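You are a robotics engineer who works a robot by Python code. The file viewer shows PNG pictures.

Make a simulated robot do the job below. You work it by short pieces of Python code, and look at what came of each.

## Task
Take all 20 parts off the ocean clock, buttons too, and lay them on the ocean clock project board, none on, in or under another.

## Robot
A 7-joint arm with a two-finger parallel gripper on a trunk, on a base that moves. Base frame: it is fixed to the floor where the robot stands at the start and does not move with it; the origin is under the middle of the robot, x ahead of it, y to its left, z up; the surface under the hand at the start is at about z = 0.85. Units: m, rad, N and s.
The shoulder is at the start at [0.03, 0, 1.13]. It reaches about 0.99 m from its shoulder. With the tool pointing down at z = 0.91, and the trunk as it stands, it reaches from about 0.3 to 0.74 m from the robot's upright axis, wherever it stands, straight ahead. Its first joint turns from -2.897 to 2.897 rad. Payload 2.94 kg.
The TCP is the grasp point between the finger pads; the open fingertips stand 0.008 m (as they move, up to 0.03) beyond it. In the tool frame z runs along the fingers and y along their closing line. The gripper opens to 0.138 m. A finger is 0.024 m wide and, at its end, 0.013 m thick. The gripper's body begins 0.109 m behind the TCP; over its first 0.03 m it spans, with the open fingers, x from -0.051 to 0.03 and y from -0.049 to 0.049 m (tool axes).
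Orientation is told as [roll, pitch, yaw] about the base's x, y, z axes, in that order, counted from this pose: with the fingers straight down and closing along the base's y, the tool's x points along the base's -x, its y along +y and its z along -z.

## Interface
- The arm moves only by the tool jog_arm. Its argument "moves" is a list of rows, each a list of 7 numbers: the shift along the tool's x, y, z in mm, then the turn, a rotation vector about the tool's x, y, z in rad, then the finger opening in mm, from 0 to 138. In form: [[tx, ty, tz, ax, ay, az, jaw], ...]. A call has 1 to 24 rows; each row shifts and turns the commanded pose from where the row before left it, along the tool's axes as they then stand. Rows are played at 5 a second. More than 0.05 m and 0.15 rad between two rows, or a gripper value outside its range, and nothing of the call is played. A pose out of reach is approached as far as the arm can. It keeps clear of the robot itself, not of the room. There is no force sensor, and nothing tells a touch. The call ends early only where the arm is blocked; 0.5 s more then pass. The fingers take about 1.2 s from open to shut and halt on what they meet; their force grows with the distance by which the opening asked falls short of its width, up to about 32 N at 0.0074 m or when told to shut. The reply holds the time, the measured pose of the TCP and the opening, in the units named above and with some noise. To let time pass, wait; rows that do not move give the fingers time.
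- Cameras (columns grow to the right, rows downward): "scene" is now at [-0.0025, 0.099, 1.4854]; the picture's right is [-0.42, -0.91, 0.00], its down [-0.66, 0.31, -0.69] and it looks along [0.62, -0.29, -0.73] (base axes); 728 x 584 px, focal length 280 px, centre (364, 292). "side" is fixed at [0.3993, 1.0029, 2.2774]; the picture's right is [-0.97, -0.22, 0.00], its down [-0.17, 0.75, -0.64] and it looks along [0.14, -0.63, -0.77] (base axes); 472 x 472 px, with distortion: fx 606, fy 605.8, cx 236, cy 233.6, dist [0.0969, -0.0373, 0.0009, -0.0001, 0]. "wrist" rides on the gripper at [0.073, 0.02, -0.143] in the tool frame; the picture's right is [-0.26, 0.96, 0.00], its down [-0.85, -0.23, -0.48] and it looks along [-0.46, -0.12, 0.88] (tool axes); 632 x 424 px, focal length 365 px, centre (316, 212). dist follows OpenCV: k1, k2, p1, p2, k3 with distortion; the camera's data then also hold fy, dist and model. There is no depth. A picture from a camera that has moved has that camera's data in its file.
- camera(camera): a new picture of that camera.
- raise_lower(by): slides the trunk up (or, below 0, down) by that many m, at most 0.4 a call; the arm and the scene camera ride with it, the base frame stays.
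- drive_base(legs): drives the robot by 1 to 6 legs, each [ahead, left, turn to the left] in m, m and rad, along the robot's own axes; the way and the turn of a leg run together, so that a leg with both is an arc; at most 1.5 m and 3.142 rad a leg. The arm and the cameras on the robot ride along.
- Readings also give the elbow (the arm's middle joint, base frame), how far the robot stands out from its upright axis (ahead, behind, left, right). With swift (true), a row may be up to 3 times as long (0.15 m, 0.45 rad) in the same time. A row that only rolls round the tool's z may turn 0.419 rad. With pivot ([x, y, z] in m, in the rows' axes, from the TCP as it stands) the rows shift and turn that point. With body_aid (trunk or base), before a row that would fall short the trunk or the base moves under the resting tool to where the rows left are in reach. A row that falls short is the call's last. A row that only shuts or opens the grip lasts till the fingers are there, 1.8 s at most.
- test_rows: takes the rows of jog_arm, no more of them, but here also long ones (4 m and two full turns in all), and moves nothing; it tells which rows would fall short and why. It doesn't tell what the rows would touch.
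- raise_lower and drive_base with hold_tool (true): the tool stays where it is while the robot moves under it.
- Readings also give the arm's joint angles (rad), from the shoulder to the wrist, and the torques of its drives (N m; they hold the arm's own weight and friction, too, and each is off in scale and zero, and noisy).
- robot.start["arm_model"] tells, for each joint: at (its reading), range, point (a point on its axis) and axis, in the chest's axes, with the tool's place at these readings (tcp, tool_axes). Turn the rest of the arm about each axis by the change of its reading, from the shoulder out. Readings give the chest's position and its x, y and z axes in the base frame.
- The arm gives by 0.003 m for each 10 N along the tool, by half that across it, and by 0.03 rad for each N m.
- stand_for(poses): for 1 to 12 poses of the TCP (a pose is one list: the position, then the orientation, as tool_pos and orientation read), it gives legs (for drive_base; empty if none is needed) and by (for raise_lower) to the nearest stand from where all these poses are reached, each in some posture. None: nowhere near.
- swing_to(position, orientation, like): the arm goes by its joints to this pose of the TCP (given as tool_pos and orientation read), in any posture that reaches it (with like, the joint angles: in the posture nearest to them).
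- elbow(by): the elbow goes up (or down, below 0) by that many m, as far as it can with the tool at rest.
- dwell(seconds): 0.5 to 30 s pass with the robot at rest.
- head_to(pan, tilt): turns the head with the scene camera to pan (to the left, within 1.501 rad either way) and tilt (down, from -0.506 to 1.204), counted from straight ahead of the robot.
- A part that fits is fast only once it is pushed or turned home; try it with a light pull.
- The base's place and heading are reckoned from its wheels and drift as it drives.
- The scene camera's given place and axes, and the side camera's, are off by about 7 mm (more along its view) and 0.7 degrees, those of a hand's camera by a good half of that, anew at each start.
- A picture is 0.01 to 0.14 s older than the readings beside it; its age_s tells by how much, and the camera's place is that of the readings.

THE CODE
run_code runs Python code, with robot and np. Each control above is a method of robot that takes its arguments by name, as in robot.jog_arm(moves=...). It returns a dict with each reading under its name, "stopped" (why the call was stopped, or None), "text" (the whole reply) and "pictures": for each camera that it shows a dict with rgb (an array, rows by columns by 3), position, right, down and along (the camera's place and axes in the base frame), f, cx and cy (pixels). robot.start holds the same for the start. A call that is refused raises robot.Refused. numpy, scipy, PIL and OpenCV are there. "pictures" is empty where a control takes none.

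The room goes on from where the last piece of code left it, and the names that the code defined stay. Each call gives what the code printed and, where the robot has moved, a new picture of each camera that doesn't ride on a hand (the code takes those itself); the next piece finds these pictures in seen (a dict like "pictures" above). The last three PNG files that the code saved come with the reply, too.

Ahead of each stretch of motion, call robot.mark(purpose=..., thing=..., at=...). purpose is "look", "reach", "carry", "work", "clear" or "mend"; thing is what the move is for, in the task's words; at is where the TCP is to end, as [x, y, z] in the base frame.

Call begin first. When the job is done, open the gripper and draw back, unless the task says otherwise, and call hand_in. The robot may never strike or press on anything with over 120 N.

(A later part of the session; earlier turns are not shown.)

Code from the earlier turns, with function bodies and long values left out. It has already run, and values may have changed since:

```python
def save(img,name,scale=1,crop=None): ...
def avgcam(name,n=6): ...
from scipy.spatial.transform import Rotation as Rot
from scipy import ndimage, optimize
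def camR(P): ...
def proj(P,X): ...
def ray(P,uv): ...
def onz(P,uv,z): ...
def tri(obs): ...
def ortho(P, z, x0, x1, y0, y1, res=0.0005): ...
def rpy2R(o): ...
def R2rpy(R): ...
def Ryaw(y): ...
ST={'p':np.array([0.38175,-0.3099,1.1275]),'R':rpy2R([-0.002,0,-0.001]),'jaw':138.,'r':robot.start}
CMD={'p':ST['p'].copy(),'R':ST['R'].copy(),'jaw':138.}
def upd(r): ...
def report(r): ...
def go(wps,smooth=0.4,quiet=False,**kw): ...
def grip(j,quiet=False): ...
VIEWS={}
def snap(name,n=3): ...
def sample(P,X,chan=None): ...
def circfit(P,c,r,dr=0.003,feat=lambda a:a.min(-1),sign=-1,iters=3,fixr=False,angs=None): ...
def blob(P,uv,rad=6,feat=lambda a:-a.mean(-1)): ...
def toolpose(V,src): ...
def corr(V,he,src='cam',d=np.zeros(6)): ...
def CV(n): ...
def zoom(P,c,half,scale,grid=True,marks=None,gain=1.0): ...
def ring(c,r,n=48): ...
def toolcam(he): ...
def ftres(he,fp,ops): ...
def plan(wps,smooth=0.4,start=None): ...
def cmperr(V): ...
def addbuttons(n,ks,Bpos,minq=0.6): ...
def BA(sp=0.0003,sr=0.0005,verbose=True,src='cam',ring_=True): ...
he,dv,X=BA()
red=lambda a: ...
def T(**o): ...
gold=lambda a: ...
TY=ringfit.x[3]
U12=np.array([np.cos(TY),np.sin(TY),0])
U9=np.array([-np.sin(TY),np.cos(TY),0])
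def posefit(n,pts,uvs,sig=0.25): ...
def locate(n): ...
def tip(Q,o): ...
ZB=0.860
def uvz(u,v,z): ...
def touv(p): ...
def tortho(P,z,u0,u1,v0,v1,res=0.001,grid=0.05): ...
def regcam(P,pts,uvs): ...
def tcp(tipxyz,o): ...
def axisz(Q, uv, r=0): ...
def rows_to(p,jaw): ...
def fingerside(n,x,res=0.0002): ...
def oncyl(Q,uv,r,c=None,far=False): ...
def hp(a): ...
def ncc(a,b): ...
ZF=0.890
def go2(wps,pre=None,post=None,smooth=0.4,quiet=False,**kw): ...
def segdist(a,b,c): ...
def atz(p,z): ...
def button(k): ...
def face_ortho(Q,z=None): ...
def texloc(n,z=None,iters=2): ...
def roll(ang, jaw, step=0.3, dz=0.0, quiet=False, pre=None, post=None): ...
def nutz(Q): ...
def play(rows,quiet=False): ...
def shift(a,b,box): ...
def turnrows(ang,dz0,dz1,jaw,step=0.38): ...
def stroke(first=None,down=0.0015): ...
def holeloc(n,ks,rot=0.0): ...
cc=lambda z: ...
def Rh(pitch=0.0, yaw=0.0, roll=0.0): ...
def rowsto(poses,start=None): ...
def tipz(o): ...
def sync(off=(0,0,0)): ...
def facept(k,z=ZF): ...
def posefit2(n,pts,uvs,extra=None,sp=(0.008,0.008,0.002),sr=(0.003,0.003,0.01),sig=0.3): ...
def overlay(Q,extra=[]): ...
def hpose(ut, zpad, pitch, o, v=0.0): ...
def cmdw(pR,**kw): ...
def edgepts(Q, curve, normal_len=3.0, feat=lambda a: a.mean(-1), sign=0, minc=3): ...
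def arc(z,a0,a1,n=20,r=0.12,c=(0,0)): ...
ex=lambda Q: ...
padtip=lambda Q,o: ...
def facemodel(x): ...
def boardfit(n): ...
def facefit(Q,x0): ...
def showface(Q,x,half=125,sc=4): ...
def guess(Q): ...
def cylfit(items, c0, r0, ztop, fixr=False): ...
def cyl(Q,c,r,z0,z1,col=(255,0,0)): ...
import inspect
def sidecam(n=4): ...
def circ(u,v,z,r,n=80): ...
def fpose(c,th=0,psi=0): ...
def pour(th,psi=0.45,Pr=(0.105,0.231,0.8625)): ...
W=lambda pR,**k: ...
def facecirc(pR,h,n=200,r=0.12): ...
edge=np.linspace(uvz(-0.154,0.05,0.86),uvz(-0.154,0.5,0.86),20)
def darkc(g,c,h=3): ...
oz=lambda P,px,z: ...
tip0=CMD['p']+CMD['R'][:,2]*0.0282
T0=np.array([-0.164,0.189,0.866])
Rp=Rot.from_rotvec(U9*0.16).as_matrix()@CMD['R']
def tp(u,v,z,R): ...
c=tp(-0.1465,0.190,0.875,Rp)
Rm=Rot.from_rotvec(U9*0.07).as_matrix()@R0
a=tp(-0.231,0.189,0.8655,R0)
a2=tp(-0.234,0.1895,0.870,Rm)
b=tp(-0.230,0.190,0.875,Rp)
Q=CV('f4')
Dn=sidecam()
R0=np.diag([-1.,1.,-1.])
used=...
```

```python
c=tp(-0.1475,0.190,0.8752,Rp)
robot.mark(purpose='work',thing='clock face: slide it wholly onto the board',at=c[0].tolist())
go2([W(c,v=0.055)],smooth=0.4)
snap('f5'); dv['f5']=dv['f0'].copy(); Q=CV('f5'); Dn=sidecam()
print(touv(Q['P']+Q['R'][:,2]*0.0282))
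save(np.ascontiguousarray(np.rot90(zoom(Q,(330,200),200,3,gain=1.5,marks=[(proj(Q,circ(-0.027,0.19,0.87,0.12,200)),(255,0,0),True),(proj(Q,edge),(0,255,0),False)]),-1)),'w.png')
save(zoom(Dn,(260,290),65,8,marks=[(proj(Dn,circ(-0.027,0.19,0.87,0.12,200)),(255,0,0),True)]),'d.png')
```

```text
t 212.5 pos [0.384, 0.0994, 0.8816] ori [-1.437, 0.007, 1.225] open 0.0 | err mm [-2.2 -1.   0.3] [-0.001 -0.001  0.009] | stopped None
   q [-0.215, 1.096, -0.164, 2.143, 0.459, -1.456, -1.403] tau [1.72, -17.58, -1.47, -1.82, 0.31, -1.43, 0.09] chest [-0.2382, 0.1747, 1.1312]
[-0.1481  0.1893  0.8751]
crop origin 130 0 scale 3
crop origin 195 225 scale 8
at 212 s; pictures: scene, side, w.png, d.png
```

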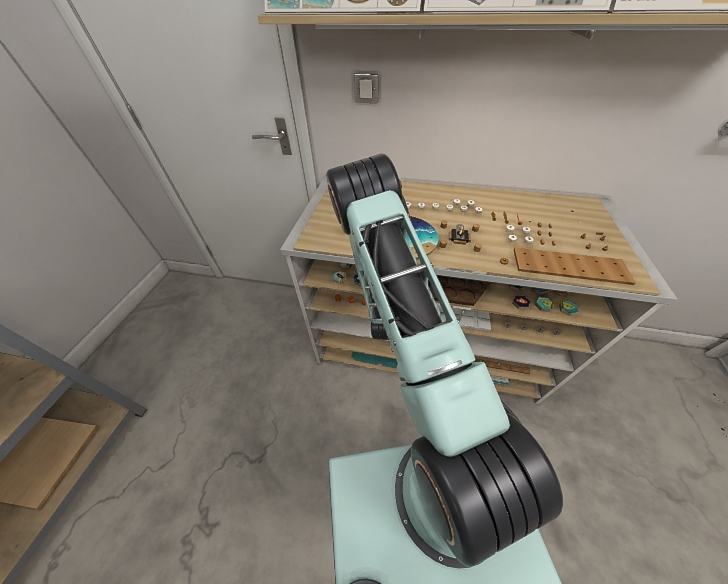

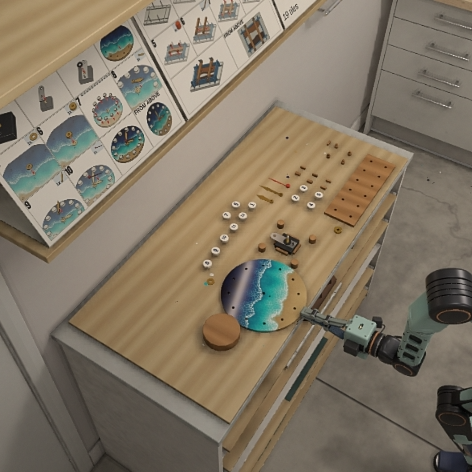

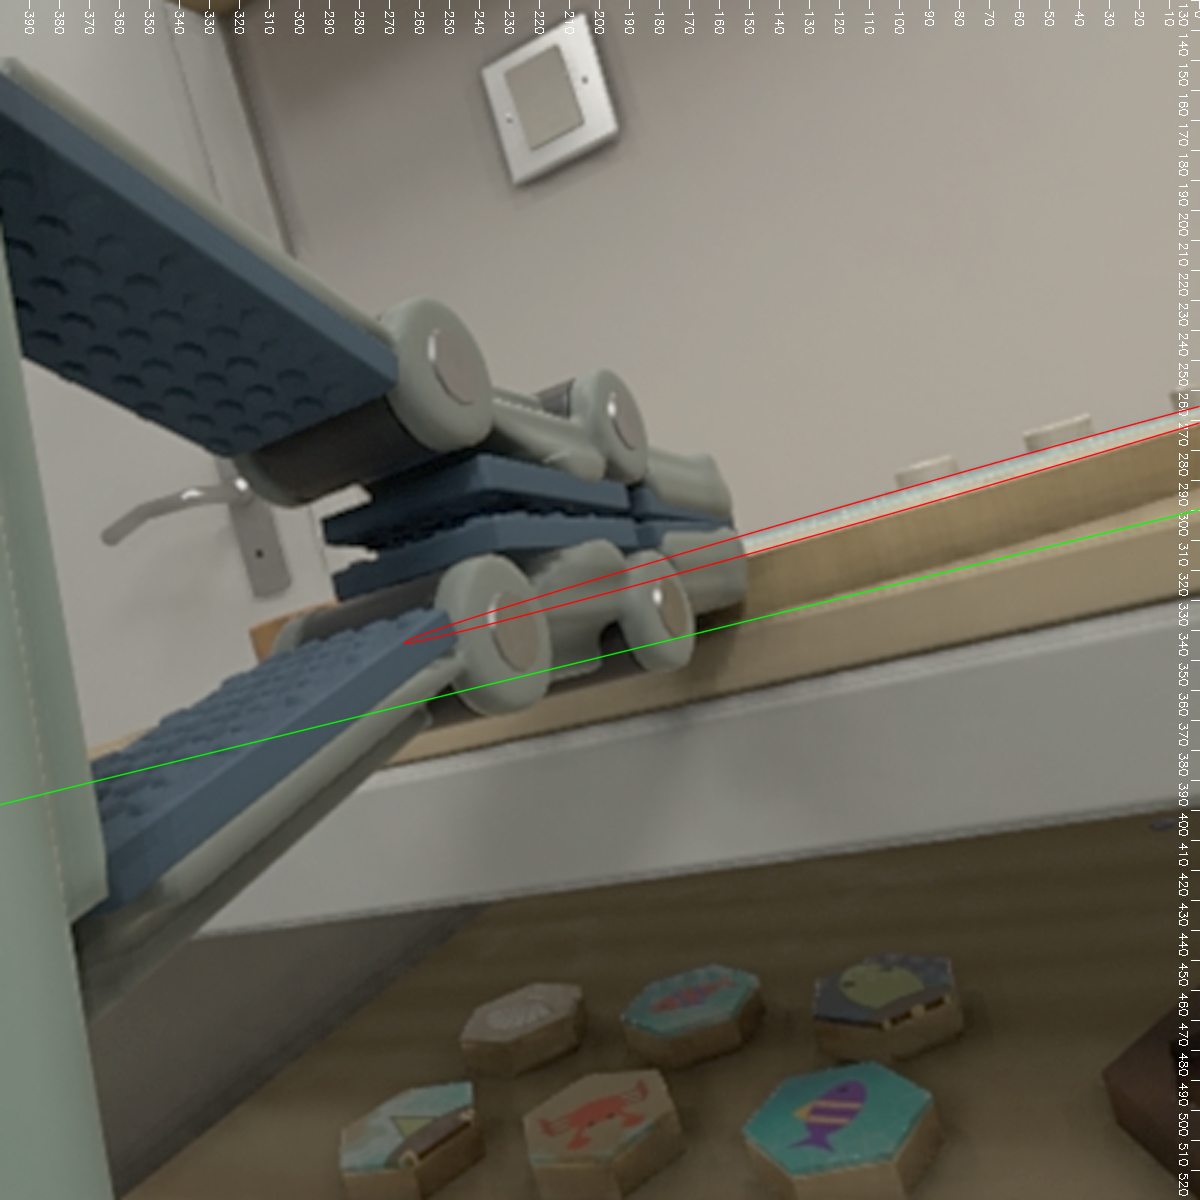

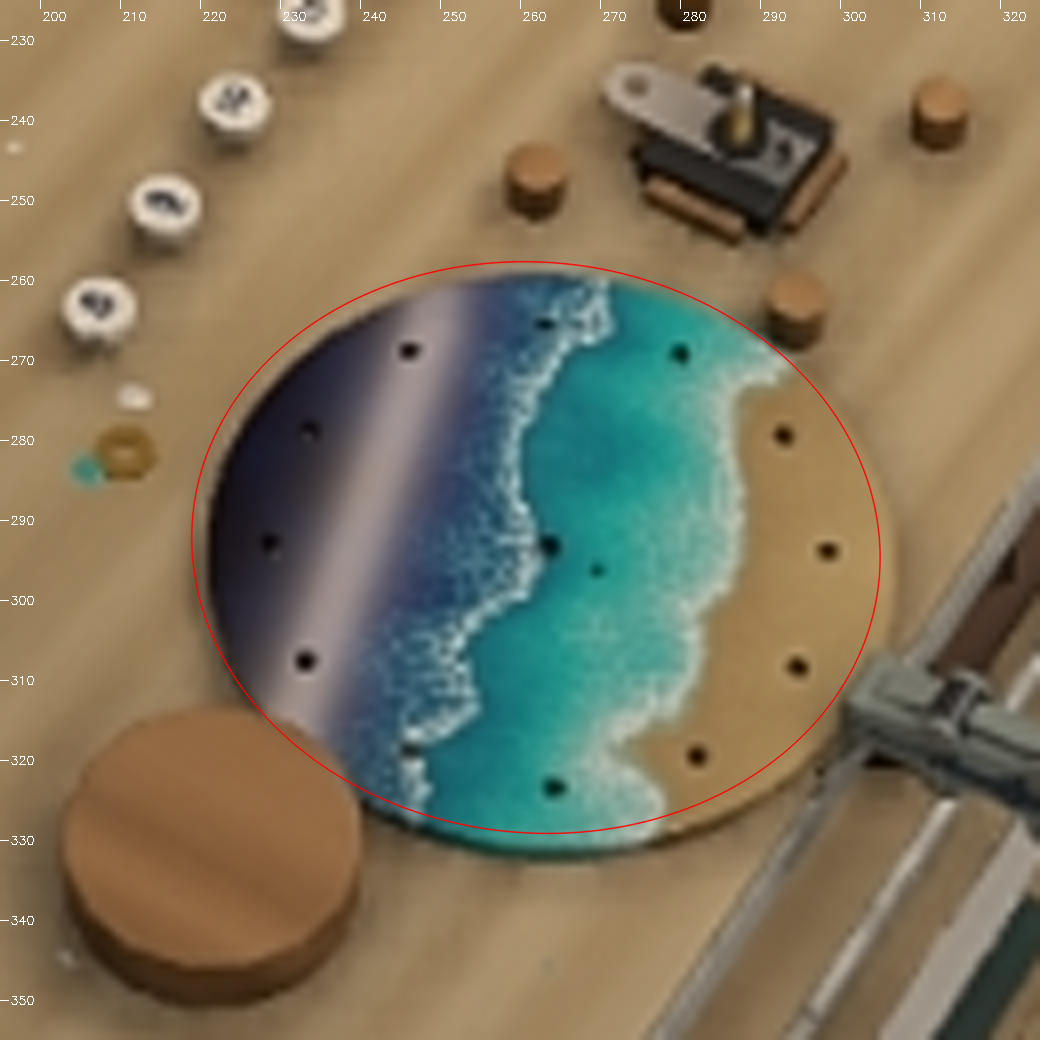

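```python
g=Dn['rgb'].astype(float).sum(2)
hs=[darkc(g,c) for c in [(263.6,293.3),(280,269.2),(293,279.3),(298.5,293.8),(294.6,308.3),(282,319.3),(264.2,323.4),(233.2,307.5),(228.5,292.8),(246,268.7)]]
pts=np.array([oz(Dn,h,0.870) for h in hs]); s=optimize.least_squares(lambda x:np.hypot(pts[1:,0]-x[0],pts[1:,1]-x[1])-x[2],[-0.03,0.19,0.1]); print(pts[0],s.x)
save(tortho(Dn,0.86,-0.2,0.25,0.0,0.45,0.0005),'d.png')
```

```text
[-0.0341  0.192   0.87  ] [-0.0318  0.1919  0.0984]
at 212 s; pictures: d.png
```

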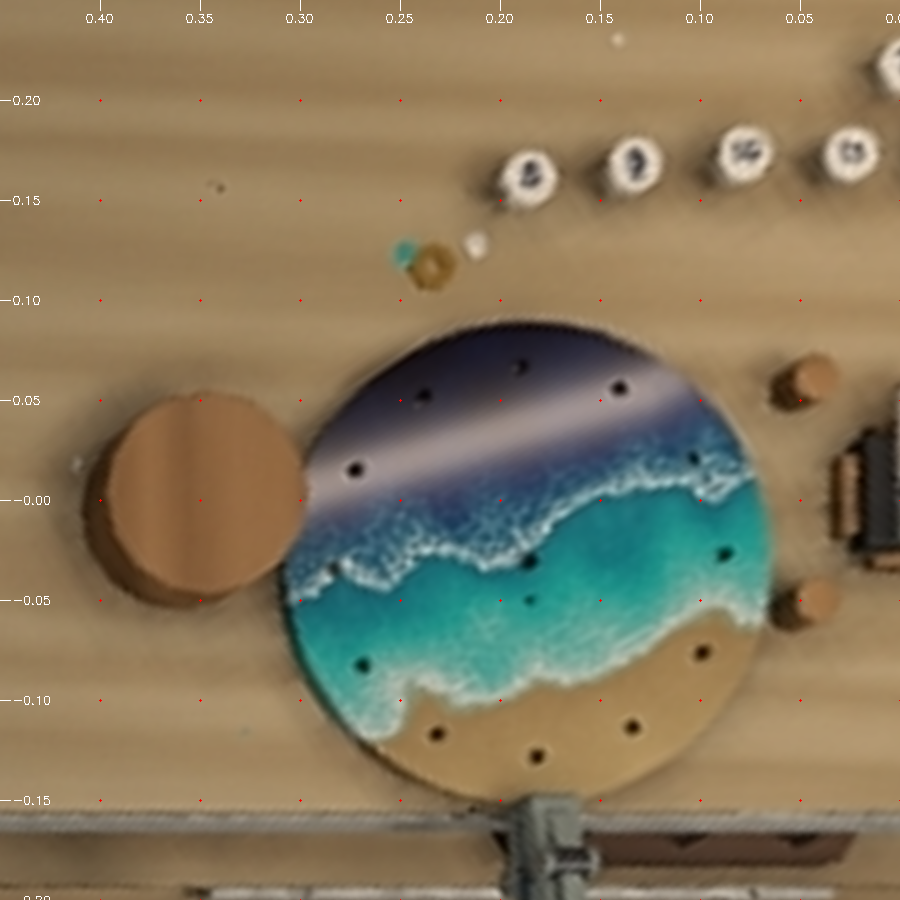

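```python
c=tp(-0.1435,0.1893,0.8754,Rp)
dU=0.20
hov=uvz(-dU-0.004,0.004,0.975)
wps=[dict(p=uvz(-0.198,0.192,0.897),R=Rh(0.24,0.04,0.08),v=0.10,w=0.5),
     dict(p=uvz(-0.205,0.135,0.955),R=Rh(0.65,0.14,0.65),jaw=40),
     dict(p=uvz(-0.205,0.065,0.98),R=Rh(1.1,0.04,1.12)),
     dict(p=hov,R=Ryaw(TY))]
print(Rot.from_matrix(Rh(np.pi/2,0,np.pi/2)@Ryaw(TY).T).magnitude())
t=robot.test_rows(moves=rowsto([c]+[(w['p'],w['R']) for w in wps]))['text']; print(t)
if 'every row' in t:
    go2([W(c,v=0.02)],smooth=0.2)
    robot.mark(purpose='clear',thing='clock face',at=hov.tolist())
    go2(wps,smooth=0.4)
    Dn=sidecam(); save(tortho(Dn,0.86,-0.2,0.25,-0.05,0.45,0.0005),'d.png')
```

```text
2.7475902988342335e-16
every row is in reach
t 213.3 pos [0.3875, 0.0988, 0.8807] ori [-1.437, 0.006, 1.226] open 0.0 | err mm [-2.2  0.4 -0.8] [ 0.    -0.001  0.01 ] | stopped None
   q [-0.213, 1.096, -0.168, 2.131, 0.454, -1.442, -1.405] tau [1.37, -18.34, -1.18, -1.95, 0.43, -1.65, 0.03] chest [-0.2382, 0.1746, 1.1312]
t 217.4 pos [0.3001, -0.069, 0.9755] ori [-0.002, 0.0, -0.343] open 0.0398 | err mm [-0.  -0.1  0.5] [-0.002  0.001  0.008] | stopped None
   q [0.253, 0.667, -0.29, 1.456, 0.201, 1.047, -0.241] tau [1.58, -19.6, -0.31, -6.78, 0.18, -0.04, 0.04] chest [-0.2382, 0.1747, 1.1309]
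at 217 s; pictures: scene, side, d.png
```

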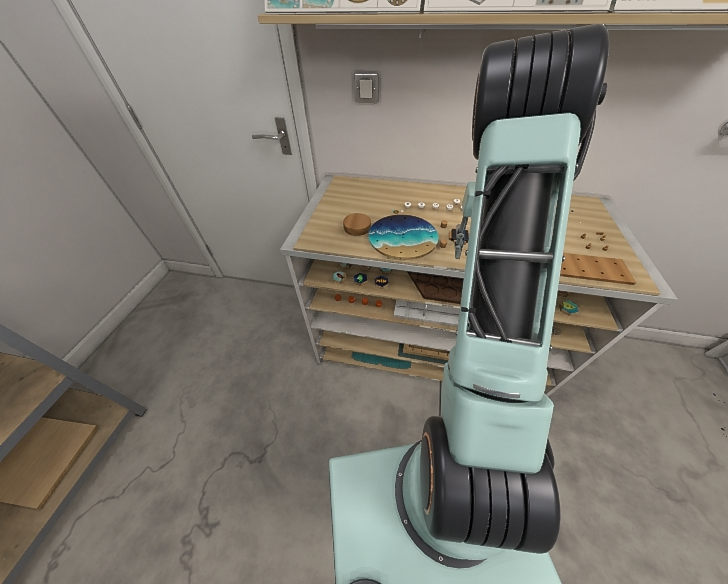

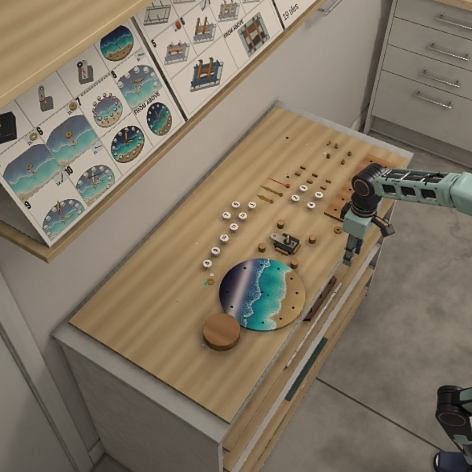

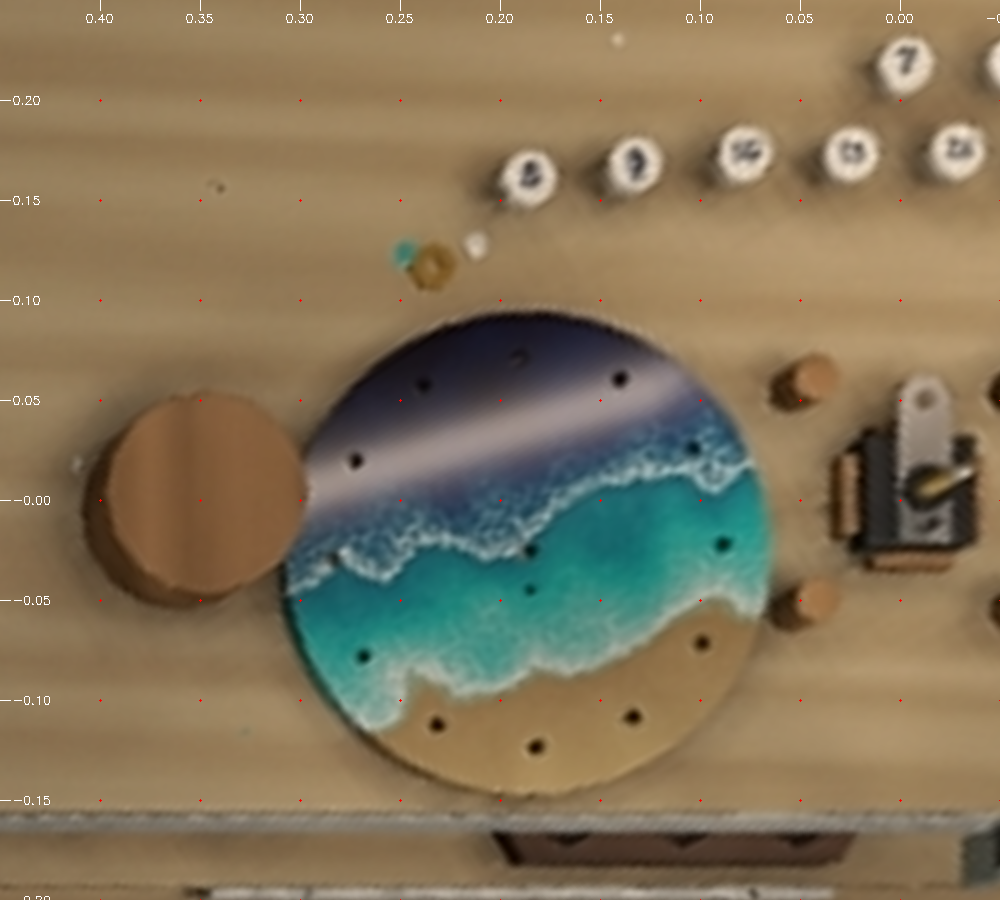

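```python
snap('g0'); dv['g0']=dv['f0'].copy()
h=ST['r']['robot x, y, heading'][2]; d=Rot.from_rotvec([0,0,-h]).apply(dU*U12)
before=(ST['p'].copy(),ST['R'].copy())
robot.mark(purpose='reach',thing='rubber washer',at=(hov+dU*U12).tolist())
r=robot.drive_base(legs=[[float(d[0]),float(d[1]),0.0]]); upd(r); print(r['text'])
sync(); CMD['jaw']=40
snap('g1',4); dv['g1']=dv['f0'].copy(); Q=CV('g1'); print(touv(Q['P']))
save(VIEWS['g1']['rgb'],'w.png',2)
save(tortho(Q,0.877,-0.08,0.08,-0.08,0.08,0.00016,0.01),'o.png')
```

```text
clock: 219.2
tool_pos: [0.4936, -0.1353, 0.9753]
orientation: [-0.005, 0.0, -0.336]
opening: 0.0398
joint angles: [0.253, 0.667, -0.29, 1.456, 0.201, 1.047, -0.243]
joint torques: [1.21, -19.57, -0.54, -6.76, 0.15, 0.01, 0.1]
elbow: [0.2221, 0.0341, 1.3924]
trunk travel left (down, up): [-0.35, 0.104]
robot x, y, heading: [-0.0508, 0.105, 0.007]
stands out: [0.592, 0.283, 0.283, 0.299]
chest position: [-0.0463, 0.1058, 1.1304]
chest axes: [[1.0, 0.0068, -0.0003], [-0.0068, 1.0, 0.0001], [0.0003, -0.0001, 1.0]]
head pan, tilt: [-0.148, 0.85]
[0.0082 0.0047 0.9735]
at 219 s; pictures: scene, side, w.png, o.png
```

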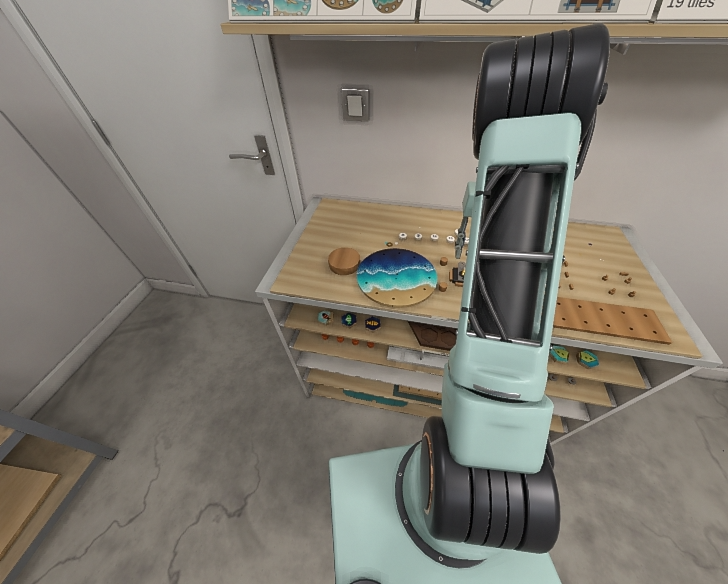

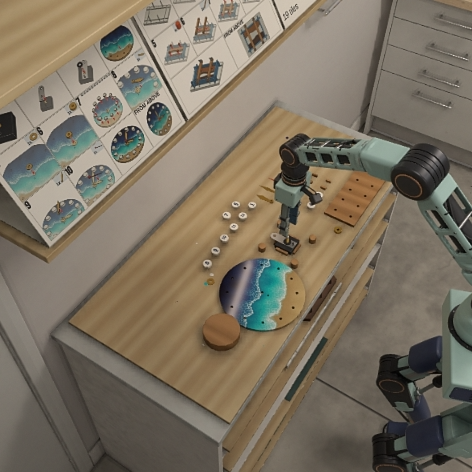

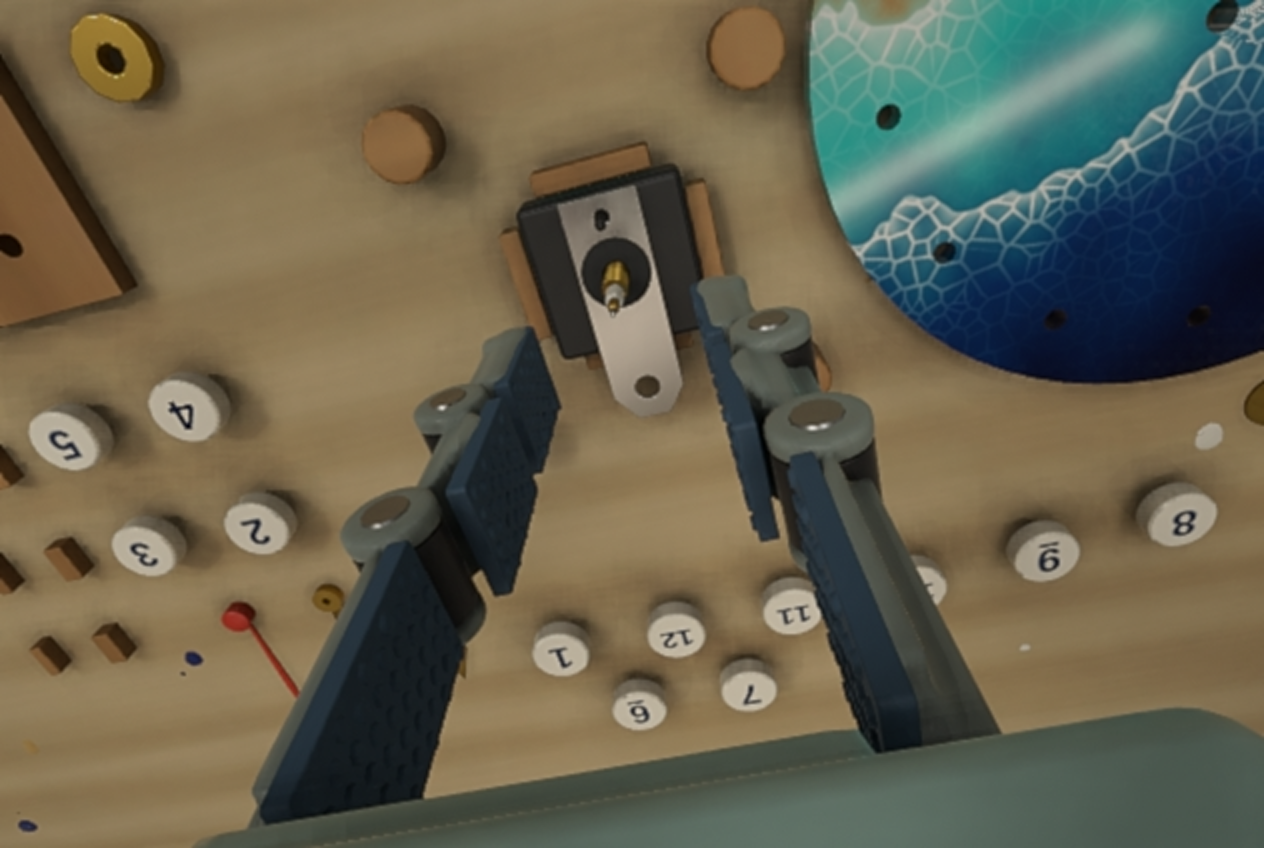

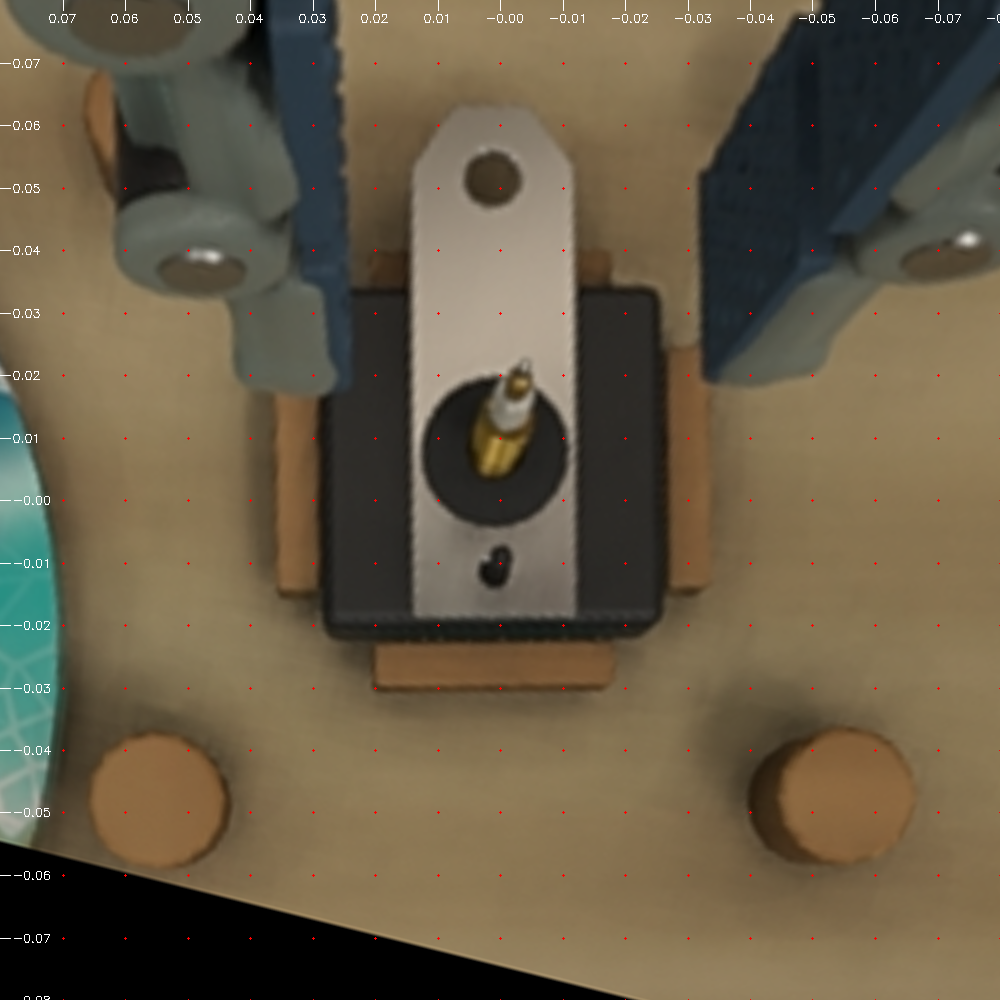

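```python
print({k:touv(v).round(4).tolist() for k,v in X.items()})
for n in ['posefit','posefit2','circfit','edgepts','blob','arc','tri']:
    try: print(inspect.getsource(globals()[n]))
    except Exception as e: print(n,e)
print(ZF,ZB,he)
for k in VIEWS:
    try:
        Q=CV(k); print(k,touv(Q['P']).round(3),round(float(np.arctan2(-Q['R'][1,0],-Q['R'][0,0])-TY),2),round(float(Q['R'][2,2]),2),k in dv)
    except Exception as e: print(k,e)
```

```text
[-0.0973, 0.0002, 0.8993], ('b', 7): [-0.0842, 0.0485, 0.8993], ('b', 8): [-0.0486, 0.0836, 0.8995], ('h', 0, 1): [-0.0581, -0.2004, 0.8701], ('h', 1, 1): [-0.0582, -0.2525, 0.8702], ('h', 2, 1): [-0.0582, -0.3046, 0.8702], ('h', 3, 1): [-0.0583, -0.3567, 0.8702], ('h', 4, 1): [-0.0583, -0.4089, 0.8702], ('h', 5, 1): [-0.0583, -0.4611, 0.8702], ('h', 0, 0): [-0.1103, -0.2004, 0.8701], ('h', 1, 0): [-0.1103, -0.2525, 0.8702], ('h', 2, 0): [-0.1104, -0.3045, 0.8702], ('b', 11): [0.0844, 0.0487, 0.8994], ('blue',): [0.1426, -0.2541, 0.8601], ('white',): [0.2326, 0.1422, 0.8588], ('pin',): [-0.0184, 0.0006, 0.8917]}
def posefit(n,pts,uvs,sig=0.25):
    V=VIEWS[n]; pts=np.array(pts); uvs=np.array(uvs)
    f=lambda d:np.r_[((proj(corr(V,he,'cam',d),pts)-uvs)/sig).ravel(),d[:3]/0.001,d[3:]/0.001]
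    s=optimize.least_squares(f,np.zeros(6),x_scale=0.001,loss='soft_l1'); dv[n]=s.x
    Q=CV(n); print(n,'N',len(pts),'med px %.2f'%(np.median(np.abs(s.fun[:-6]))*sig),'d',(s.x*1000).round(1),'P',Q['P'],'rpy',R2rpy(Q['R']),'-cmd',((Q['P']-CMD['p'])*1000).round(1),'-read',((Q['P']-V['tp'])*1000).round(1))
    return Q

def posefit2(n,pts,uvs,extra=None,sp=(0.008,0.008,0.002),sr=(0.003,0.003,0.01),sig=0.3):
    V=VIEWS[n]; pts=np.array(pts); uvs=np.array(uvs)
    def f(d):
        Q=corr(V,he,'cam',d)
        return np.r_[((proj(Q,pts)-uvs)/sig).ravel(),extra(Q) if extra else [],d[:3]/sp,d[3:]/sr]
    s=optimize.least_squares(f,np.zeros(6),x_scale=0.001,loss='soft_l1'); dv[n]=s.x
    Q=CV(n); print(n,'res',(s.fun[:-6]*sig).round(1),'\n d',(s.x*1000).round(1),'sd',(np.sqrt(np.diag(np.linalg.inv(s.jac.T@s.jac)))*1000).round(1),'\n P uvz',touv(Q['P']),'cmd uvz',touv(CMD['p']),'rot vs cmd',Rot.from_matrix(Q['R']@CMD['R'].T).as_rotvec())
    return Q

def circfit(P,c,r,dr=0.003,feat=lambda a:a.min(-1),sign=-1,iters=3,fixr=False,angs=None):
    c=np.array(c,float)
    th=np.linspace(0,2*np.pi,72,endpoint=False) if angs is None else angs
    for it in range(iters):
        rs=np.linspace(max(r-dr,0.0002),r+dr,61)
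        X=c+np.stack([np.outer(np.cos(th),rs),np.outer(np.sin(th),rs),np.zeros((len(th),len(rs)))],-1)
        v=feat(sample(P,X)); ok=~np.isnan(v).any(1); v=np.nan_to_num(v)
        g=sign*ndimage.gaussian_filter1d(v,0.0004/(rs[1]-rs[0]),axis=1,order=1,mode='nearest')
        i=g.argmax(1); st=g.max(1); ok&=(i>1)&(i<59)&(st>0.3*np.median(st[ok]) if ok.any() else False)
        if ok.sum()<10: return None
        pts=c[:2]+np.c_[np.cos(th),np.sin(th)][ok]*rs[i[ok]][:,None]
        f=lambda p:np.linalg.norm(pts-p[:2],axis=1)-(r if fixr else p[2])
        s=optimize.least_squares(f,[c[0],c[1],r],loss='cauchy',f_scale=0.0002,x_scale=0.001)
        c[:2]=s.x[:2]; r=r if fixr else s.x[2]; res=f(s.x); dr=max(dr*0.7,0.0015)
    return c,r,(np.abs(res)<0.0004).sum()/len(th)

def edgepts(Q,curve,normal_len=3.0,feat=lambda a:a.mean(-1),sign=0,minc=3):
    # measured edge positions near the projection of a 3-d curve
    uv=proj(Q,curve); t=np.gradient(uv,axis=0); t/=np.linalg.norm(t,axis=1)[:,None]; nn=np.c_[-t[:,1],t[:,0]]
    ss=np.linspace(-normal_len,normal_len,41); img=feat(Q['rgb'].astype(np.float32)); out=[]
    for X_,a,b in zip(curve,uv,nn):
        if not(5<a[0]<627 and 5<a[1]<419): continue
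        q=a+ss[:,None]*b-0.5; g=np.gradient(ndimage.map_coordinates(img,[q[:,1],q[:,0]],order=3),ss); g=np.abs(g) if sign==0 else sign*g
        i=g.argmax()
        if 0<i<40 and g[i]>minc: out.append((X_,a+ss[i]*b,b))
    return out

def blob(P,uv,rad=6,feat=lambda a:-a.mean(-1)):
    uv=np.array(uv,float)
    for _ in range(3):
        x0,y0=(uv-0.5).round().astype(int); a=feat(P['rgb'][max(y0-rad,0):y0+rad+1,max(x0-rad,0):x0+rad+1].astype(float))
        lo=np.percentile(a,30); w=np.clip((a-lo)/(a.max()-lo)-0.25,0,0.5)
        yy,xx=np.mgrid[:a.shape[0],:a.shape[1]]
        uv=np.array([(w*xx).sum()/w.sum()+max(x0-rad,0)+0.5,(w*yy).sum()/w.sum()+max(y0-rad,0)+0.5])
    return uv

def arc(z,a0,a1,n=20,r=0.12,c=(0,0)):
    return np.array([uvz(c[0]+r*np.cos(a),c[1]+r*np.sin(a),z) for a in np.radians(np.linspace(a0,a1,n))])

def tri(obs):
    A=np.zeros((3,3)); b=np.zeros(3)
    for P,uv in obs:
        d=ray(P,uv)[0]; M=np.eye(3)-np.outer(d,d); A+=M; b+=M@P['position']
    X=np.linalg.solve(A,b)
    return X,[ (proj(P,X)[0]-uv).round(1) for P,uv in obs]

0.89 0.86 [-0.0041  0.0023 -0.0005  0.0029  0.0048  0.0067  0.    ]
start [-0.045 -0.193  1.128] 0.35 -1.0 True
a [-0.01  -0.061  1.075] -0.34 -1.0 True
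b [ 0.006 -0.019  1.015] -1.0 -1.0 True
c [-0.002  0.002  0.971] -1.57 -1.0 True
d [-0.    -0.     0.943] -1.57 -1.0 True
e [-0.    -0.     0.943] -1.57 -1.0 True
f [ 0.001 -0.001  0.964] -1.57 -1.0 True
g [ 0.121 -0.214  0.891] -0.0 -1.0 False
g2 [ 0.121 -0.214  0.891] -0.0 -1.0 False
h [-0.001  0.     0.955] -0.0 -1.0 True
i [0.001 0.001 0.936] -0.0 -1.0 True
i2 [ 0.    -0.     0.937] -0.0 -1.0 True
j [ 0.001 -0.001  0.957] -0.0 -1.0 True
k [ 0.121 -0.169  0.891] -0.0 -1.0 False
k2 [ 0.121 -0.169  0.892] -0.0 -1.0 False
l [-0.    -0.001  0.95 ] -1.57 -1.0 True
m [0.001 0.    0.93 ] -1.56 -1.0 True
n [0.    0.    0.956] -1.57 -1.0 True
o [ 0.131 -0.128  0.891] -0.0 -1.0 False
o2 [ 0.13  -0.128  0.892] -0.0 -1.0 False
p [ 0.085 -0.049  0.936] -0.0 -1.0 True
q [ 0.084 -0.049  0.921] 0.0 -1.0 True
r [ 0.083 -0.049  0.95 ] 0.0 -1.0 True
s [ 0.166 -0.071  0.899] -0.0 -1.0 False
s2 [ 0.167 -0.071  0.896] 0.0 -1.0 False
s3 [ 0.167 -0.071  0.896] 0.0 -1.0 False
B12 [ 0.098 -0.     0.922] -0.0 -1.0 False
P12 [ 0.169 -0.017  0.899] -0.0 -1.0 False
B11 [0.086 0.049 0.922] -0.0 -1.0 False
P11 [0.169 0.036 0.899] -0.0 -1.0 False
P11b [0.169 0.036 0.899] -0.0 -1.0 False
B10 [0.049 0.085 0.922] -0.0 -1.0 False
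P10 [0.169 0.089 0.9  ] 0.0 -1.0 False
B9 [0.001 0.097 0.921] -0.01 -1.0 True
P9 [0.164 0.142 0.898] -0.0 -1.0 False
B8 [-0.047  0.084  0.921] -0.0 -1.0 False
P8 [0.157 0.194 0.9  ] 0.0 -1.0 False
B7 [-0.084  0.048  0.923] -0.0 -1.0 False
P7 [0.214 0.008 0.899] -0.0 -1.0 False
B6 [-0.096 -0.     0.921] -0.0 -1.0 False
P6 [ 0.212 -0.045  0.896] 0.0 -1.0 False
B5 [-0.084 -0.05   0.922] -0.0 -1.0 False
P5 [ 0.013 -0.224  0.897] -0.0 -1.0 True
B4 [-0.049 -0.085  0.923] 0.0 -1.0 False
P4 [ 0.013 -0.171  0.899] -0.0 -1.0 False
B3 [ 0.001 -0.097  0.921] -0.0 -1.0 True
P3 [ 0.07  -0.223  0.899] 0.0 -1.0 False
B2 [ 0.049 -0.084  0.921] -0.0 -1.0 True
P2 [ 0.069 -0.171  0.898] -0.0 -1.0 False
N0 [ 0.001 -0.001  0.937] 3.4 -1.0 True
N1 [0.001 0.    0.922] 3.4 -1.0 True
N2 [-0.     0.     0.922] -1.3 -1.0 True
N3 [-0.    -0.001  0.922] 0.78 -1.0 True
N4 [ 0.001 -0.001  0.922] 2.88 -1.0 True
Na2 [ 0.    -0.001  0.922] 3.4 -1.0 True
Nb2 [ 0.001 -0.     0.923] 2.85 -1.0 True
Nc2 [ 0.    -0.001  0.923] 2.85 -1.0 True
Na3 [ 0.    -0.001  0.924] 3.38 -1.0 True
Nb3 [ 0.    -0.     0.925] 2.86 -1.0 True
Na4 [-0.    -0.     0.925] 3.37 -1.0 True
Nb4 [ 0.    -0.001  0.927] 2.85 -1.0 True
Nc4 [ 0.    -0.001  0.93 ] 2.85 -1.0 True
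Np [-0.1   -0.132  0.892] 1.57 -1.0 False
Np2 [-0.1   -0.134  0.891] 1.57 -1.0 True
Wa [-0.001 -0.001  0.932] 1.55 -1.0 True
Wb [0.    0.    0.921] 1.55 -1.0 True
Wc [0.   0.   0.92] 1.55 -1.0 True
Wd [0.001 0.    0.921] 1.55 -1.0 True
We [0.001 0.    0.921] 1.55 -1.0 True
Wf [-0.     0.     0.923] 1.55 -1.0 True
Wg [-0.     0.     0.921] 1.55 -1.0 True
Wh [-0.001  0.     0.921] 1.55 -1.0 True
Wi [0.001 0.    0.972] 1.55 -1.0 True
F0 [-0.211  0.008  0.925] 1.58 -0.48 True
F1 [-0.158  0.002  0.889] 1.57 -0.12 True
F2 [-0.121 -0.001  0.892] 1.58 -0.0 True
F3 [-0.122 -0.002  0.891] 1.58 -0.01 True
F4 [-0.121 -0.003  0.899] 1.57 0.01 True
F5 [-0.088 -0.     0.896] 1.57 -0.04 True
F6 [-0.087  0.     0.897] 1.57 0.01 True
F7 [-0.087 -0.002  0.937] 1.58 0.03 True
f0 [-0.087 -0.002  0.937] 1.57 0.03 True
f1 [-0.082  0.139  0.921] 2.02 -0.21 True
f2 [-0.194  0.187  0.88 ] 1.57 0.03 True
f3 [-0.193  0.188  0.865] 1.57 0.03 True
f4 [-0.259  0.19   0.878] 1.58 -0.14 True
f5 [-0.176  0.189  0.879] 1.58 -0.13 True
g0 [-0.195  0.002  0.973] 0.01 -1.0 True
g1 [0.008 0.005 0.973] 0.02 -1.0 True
at 219 s; pictures: none, as the robot has not moved
```

```python
V=VIEWS['g1']
ub=blob(V,(96.5,329),5,feat=lambda a:-a[...,0]); uw=blob(V,(512,323.6),4,feat=lambda a:a[...,2]); print(ub,uw)
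dv['g1']=np.array([-0.0005,-0.0045,0,0,0,0]); Q=CV('g1')
# measured rim points of the rubber washer and of the face (top edge), as pixels
def rimpx(Q,c,r,a0,a1,n,L=3,**k): return edgepts(Q,arc(c[2],a0,a1,n,r,c[:2]),L,**k)
for it in range(3):
    Q=CV('g1')
    cw=circfit(Q,uvz(0,0,0.880),0.0115,0.003,feat=lambda a:a.mean(-1),sign=1)
    th=np.linspace(0,2*np.pi,12,endpoint=False); wpx=proj(Q,cw[0])[0]
    Q=posefit2('g1',[X[('blue',)],X[('white',)],uvz(0,0,0.880)],[ub,uw,wpx],sp=(0.008,0.008,0.0012))
print('washer',touv(cw[0]),cw[1:])
for nm,c0 in [('LF',(-0.055,0.055)),('RF',(-0.055,-0.055))]:
    cw=circfit(Q,uvz(*c0,0.880),0.011,0.002,feat=lambda a:a[...,0],sign=-1); print(nm,touv(cw[0]),cw[1:])
hp=[blob(V,c,9,feat=lambda a:-a[...,1]) for c in [(444,58.5),(472,126),(528,159.6),(599,157.5),(611,8)]]
pts=np.array([oz(Q,h,0.870) for h in hp]); print(pts, np.linalg.norm(np.diff(pts[:4],axis=0),axis=1), np.linalg.norm(pts[:4]-pts[4],axis=1))
save(zoom(V,(310,140),75,7,gain=1.8),'w.png')
save(VIEWS['g0']['rgb'],'w0.png',2)
```

```text
[ 96.8112 329.356 ] [512.5352 323.7513]
g1 res [-0.1 -0.2  0.1 -0.1 -0.   0.2] 
 d [-0.8 -5.2 -0.   2.9  0.8 -3.2] sd [0.3 0.3 0.6 1.8 2.2 1. ] 
 P uvz [0.0008 0.0035 0.9755] cmd uvz [0.0005 0.0082 0.9753] rot vs cmd [ 0.0041  0.002  -0.0017]
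g1 res [-0.1 -0.2  0.1 -0.1 -0.   0.2] 
 d [-0.8 -5.2 -0.   2.9  0.8 -3.2] sd [0.3 0.3 0.6 1.8 2.2 1. ] 
 P uvz [0.0008 0.0035 0.9755] cmd uvz [0.0005 0.0082 0.9753] rot vs cmd [ 0.0041  0.002  -0.0016]
g1 res [-0.1 -0.2  0.1 -0.1 -0.   0.2] 
 d [-0.8 -5.2 -0.   2.9  0.8 -3.2] sd [0.3 0.3 0.6 1.8 2.2 1. ] 
 P uvz [0.0008 0.0035 0.9755] cmd uvz [0.0005 0.0082 0.9753] rot vs cmd [ 0.0041  0.002  -0.0016]
washer [-0.0001  0.0001  0.88  ] (np.float64(0.011864102001218995), np.float64(0.9027777777777778))
LF [-0.0555  0.0542  0.88  ] (np.float64(0.010431139980699057), np.float64(0.9861111111111112))
RF [-0.0553 -0.0555  0.88  ] (np.float64(0.010246039492767634), np.float64(0.9027777777777778))
[[-0.0252  0.0951  0.87  ]
 [ 0.0244  0.1111  0.87  ]
 [ 0.0573  0.147   0.87  ]
 [ 0.0686  0.1963  0.87  ]
 [-0.0295  0.1928  0.87  ]] [0.052  0.0488 0.0506] [0.0979 0.0979 0.0982 0.0982]
crop origin 235 65 scale 7
at 219 s; pictures: w.png, w0.png
```

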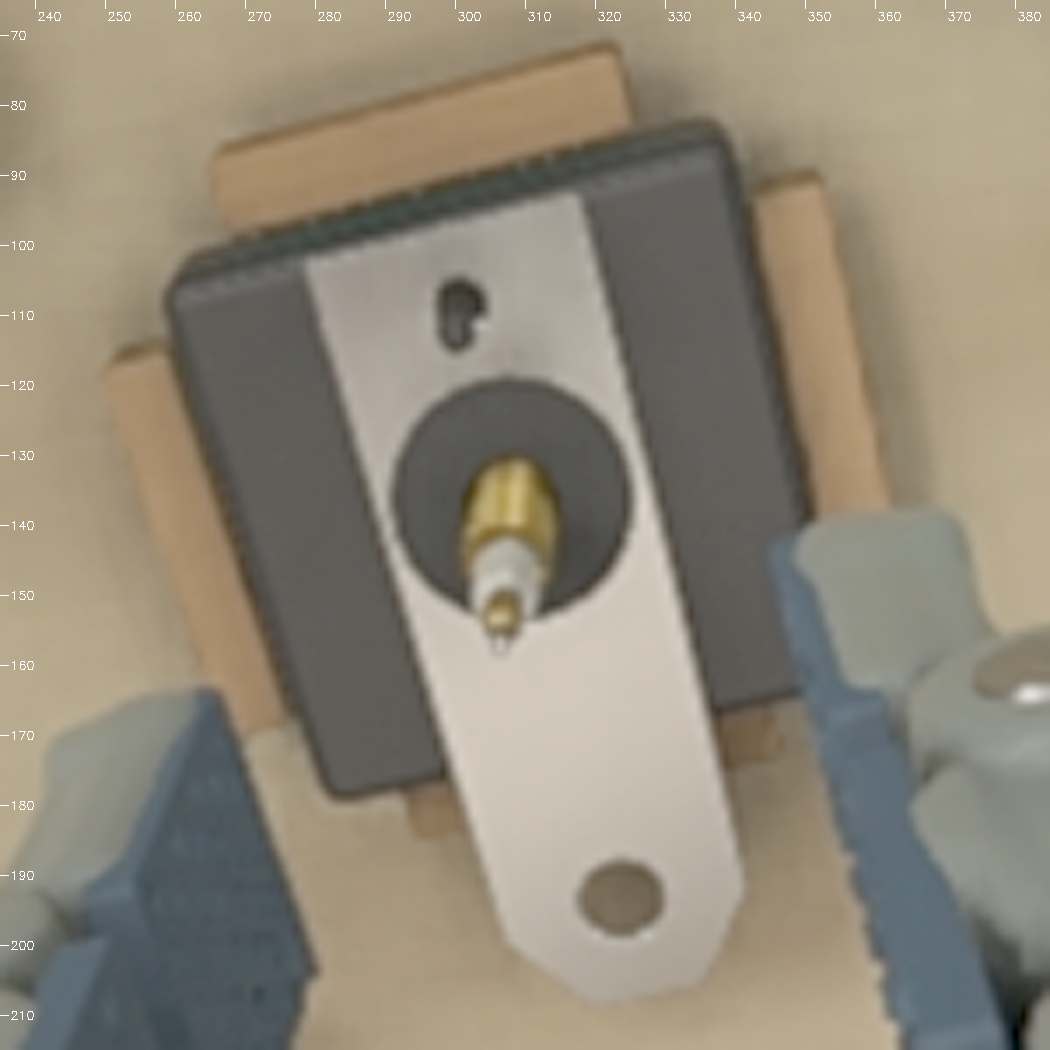

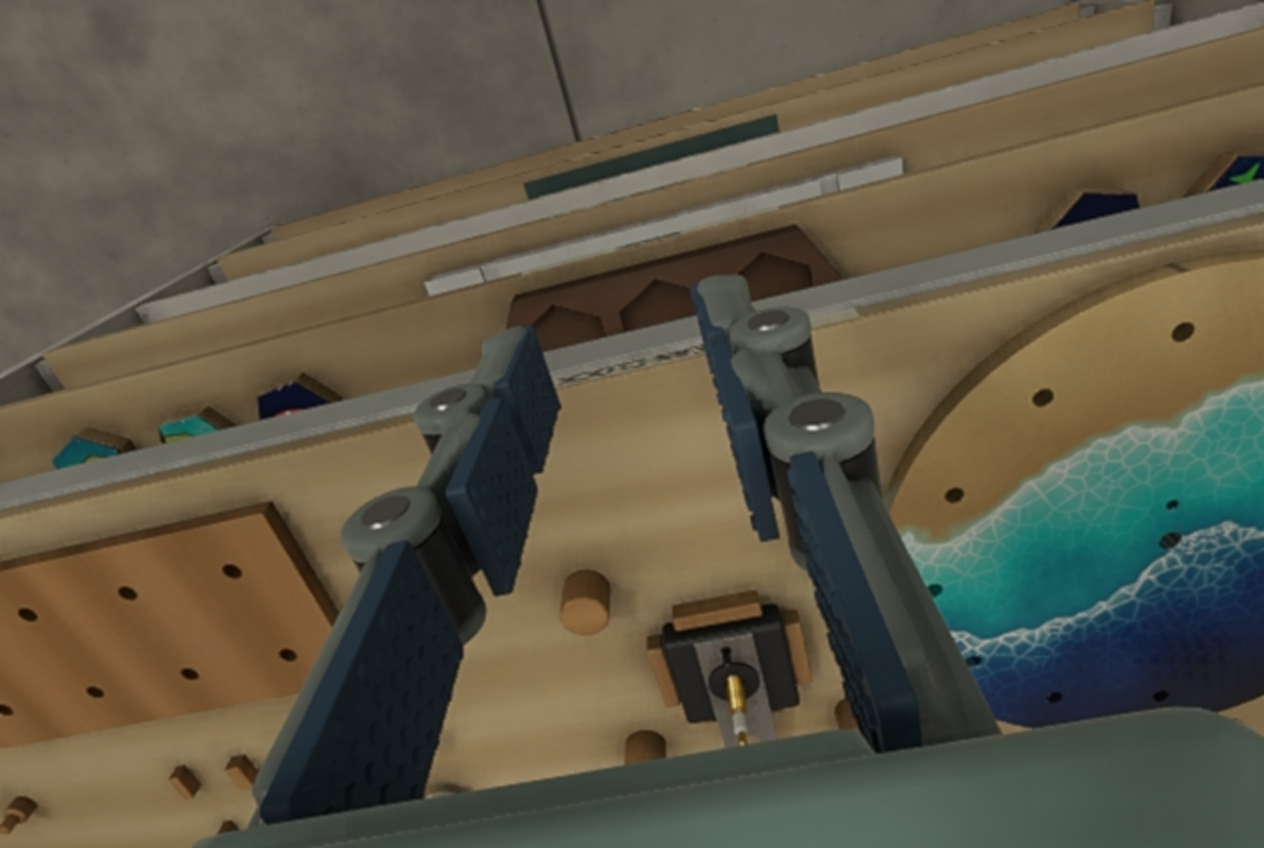

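```python
Q=CV('g1'); CMD['p']=Q['P'].copy(); CMD['R']=Ryaw(TY+0.0136); CMD['jaw']=40
robot.mark(purpose='reach',thing='rubber washer',at=uvz(0,0,0.907).tolist())
go2([dict(p=uvz(0,0,0.945),yaw=TY,jaw=32,v=0.12),dict(p=uvz(0,0,0.9135),v=0.07)])
snap('g2',5); dv['g2']=dv['g1'].copy(); Q=CV('g2'); print(touv(Q['P']))
cw=circfit(Q,uvz(0,0,0.880),0.0118,0.003,feat=lambda a:a.mean(-1),sign=1); print(touv(cw[0]),cw[1:])
save(zoom(VIEWS['g2'],(312,170),90,6,gain=1.8),'w.png'); save(VIEWS['g2']['rgb'],'w0.png',2)
```

```text
t 221.0 pos [0.4924, -0.1373, 0.9135] ori [-0.004, -0.002, -0.342] open 0.032 | err mm [ 2.1  5.6 -0. ] [-0.004 -0.001  0.009] | stopped None
   q [0.272, 0.749, -0.269, 1.504, 0.225, 0.916, -0.258] tau [1.38, -20.31, -0.85, -6.13, 0.06, 0.02, 0.1] chest [-0.0458, 0.1056, 1.1305]
[-0.      0.0011  0.9137]
[0.0004 0.001  0.88  ] (np.float64(0.01196056757580262), np.float64(0.9166666666666666))
crop origin 222 80 scale 6
at 221 s; pictures: scene, side, w.png, w0.png
```

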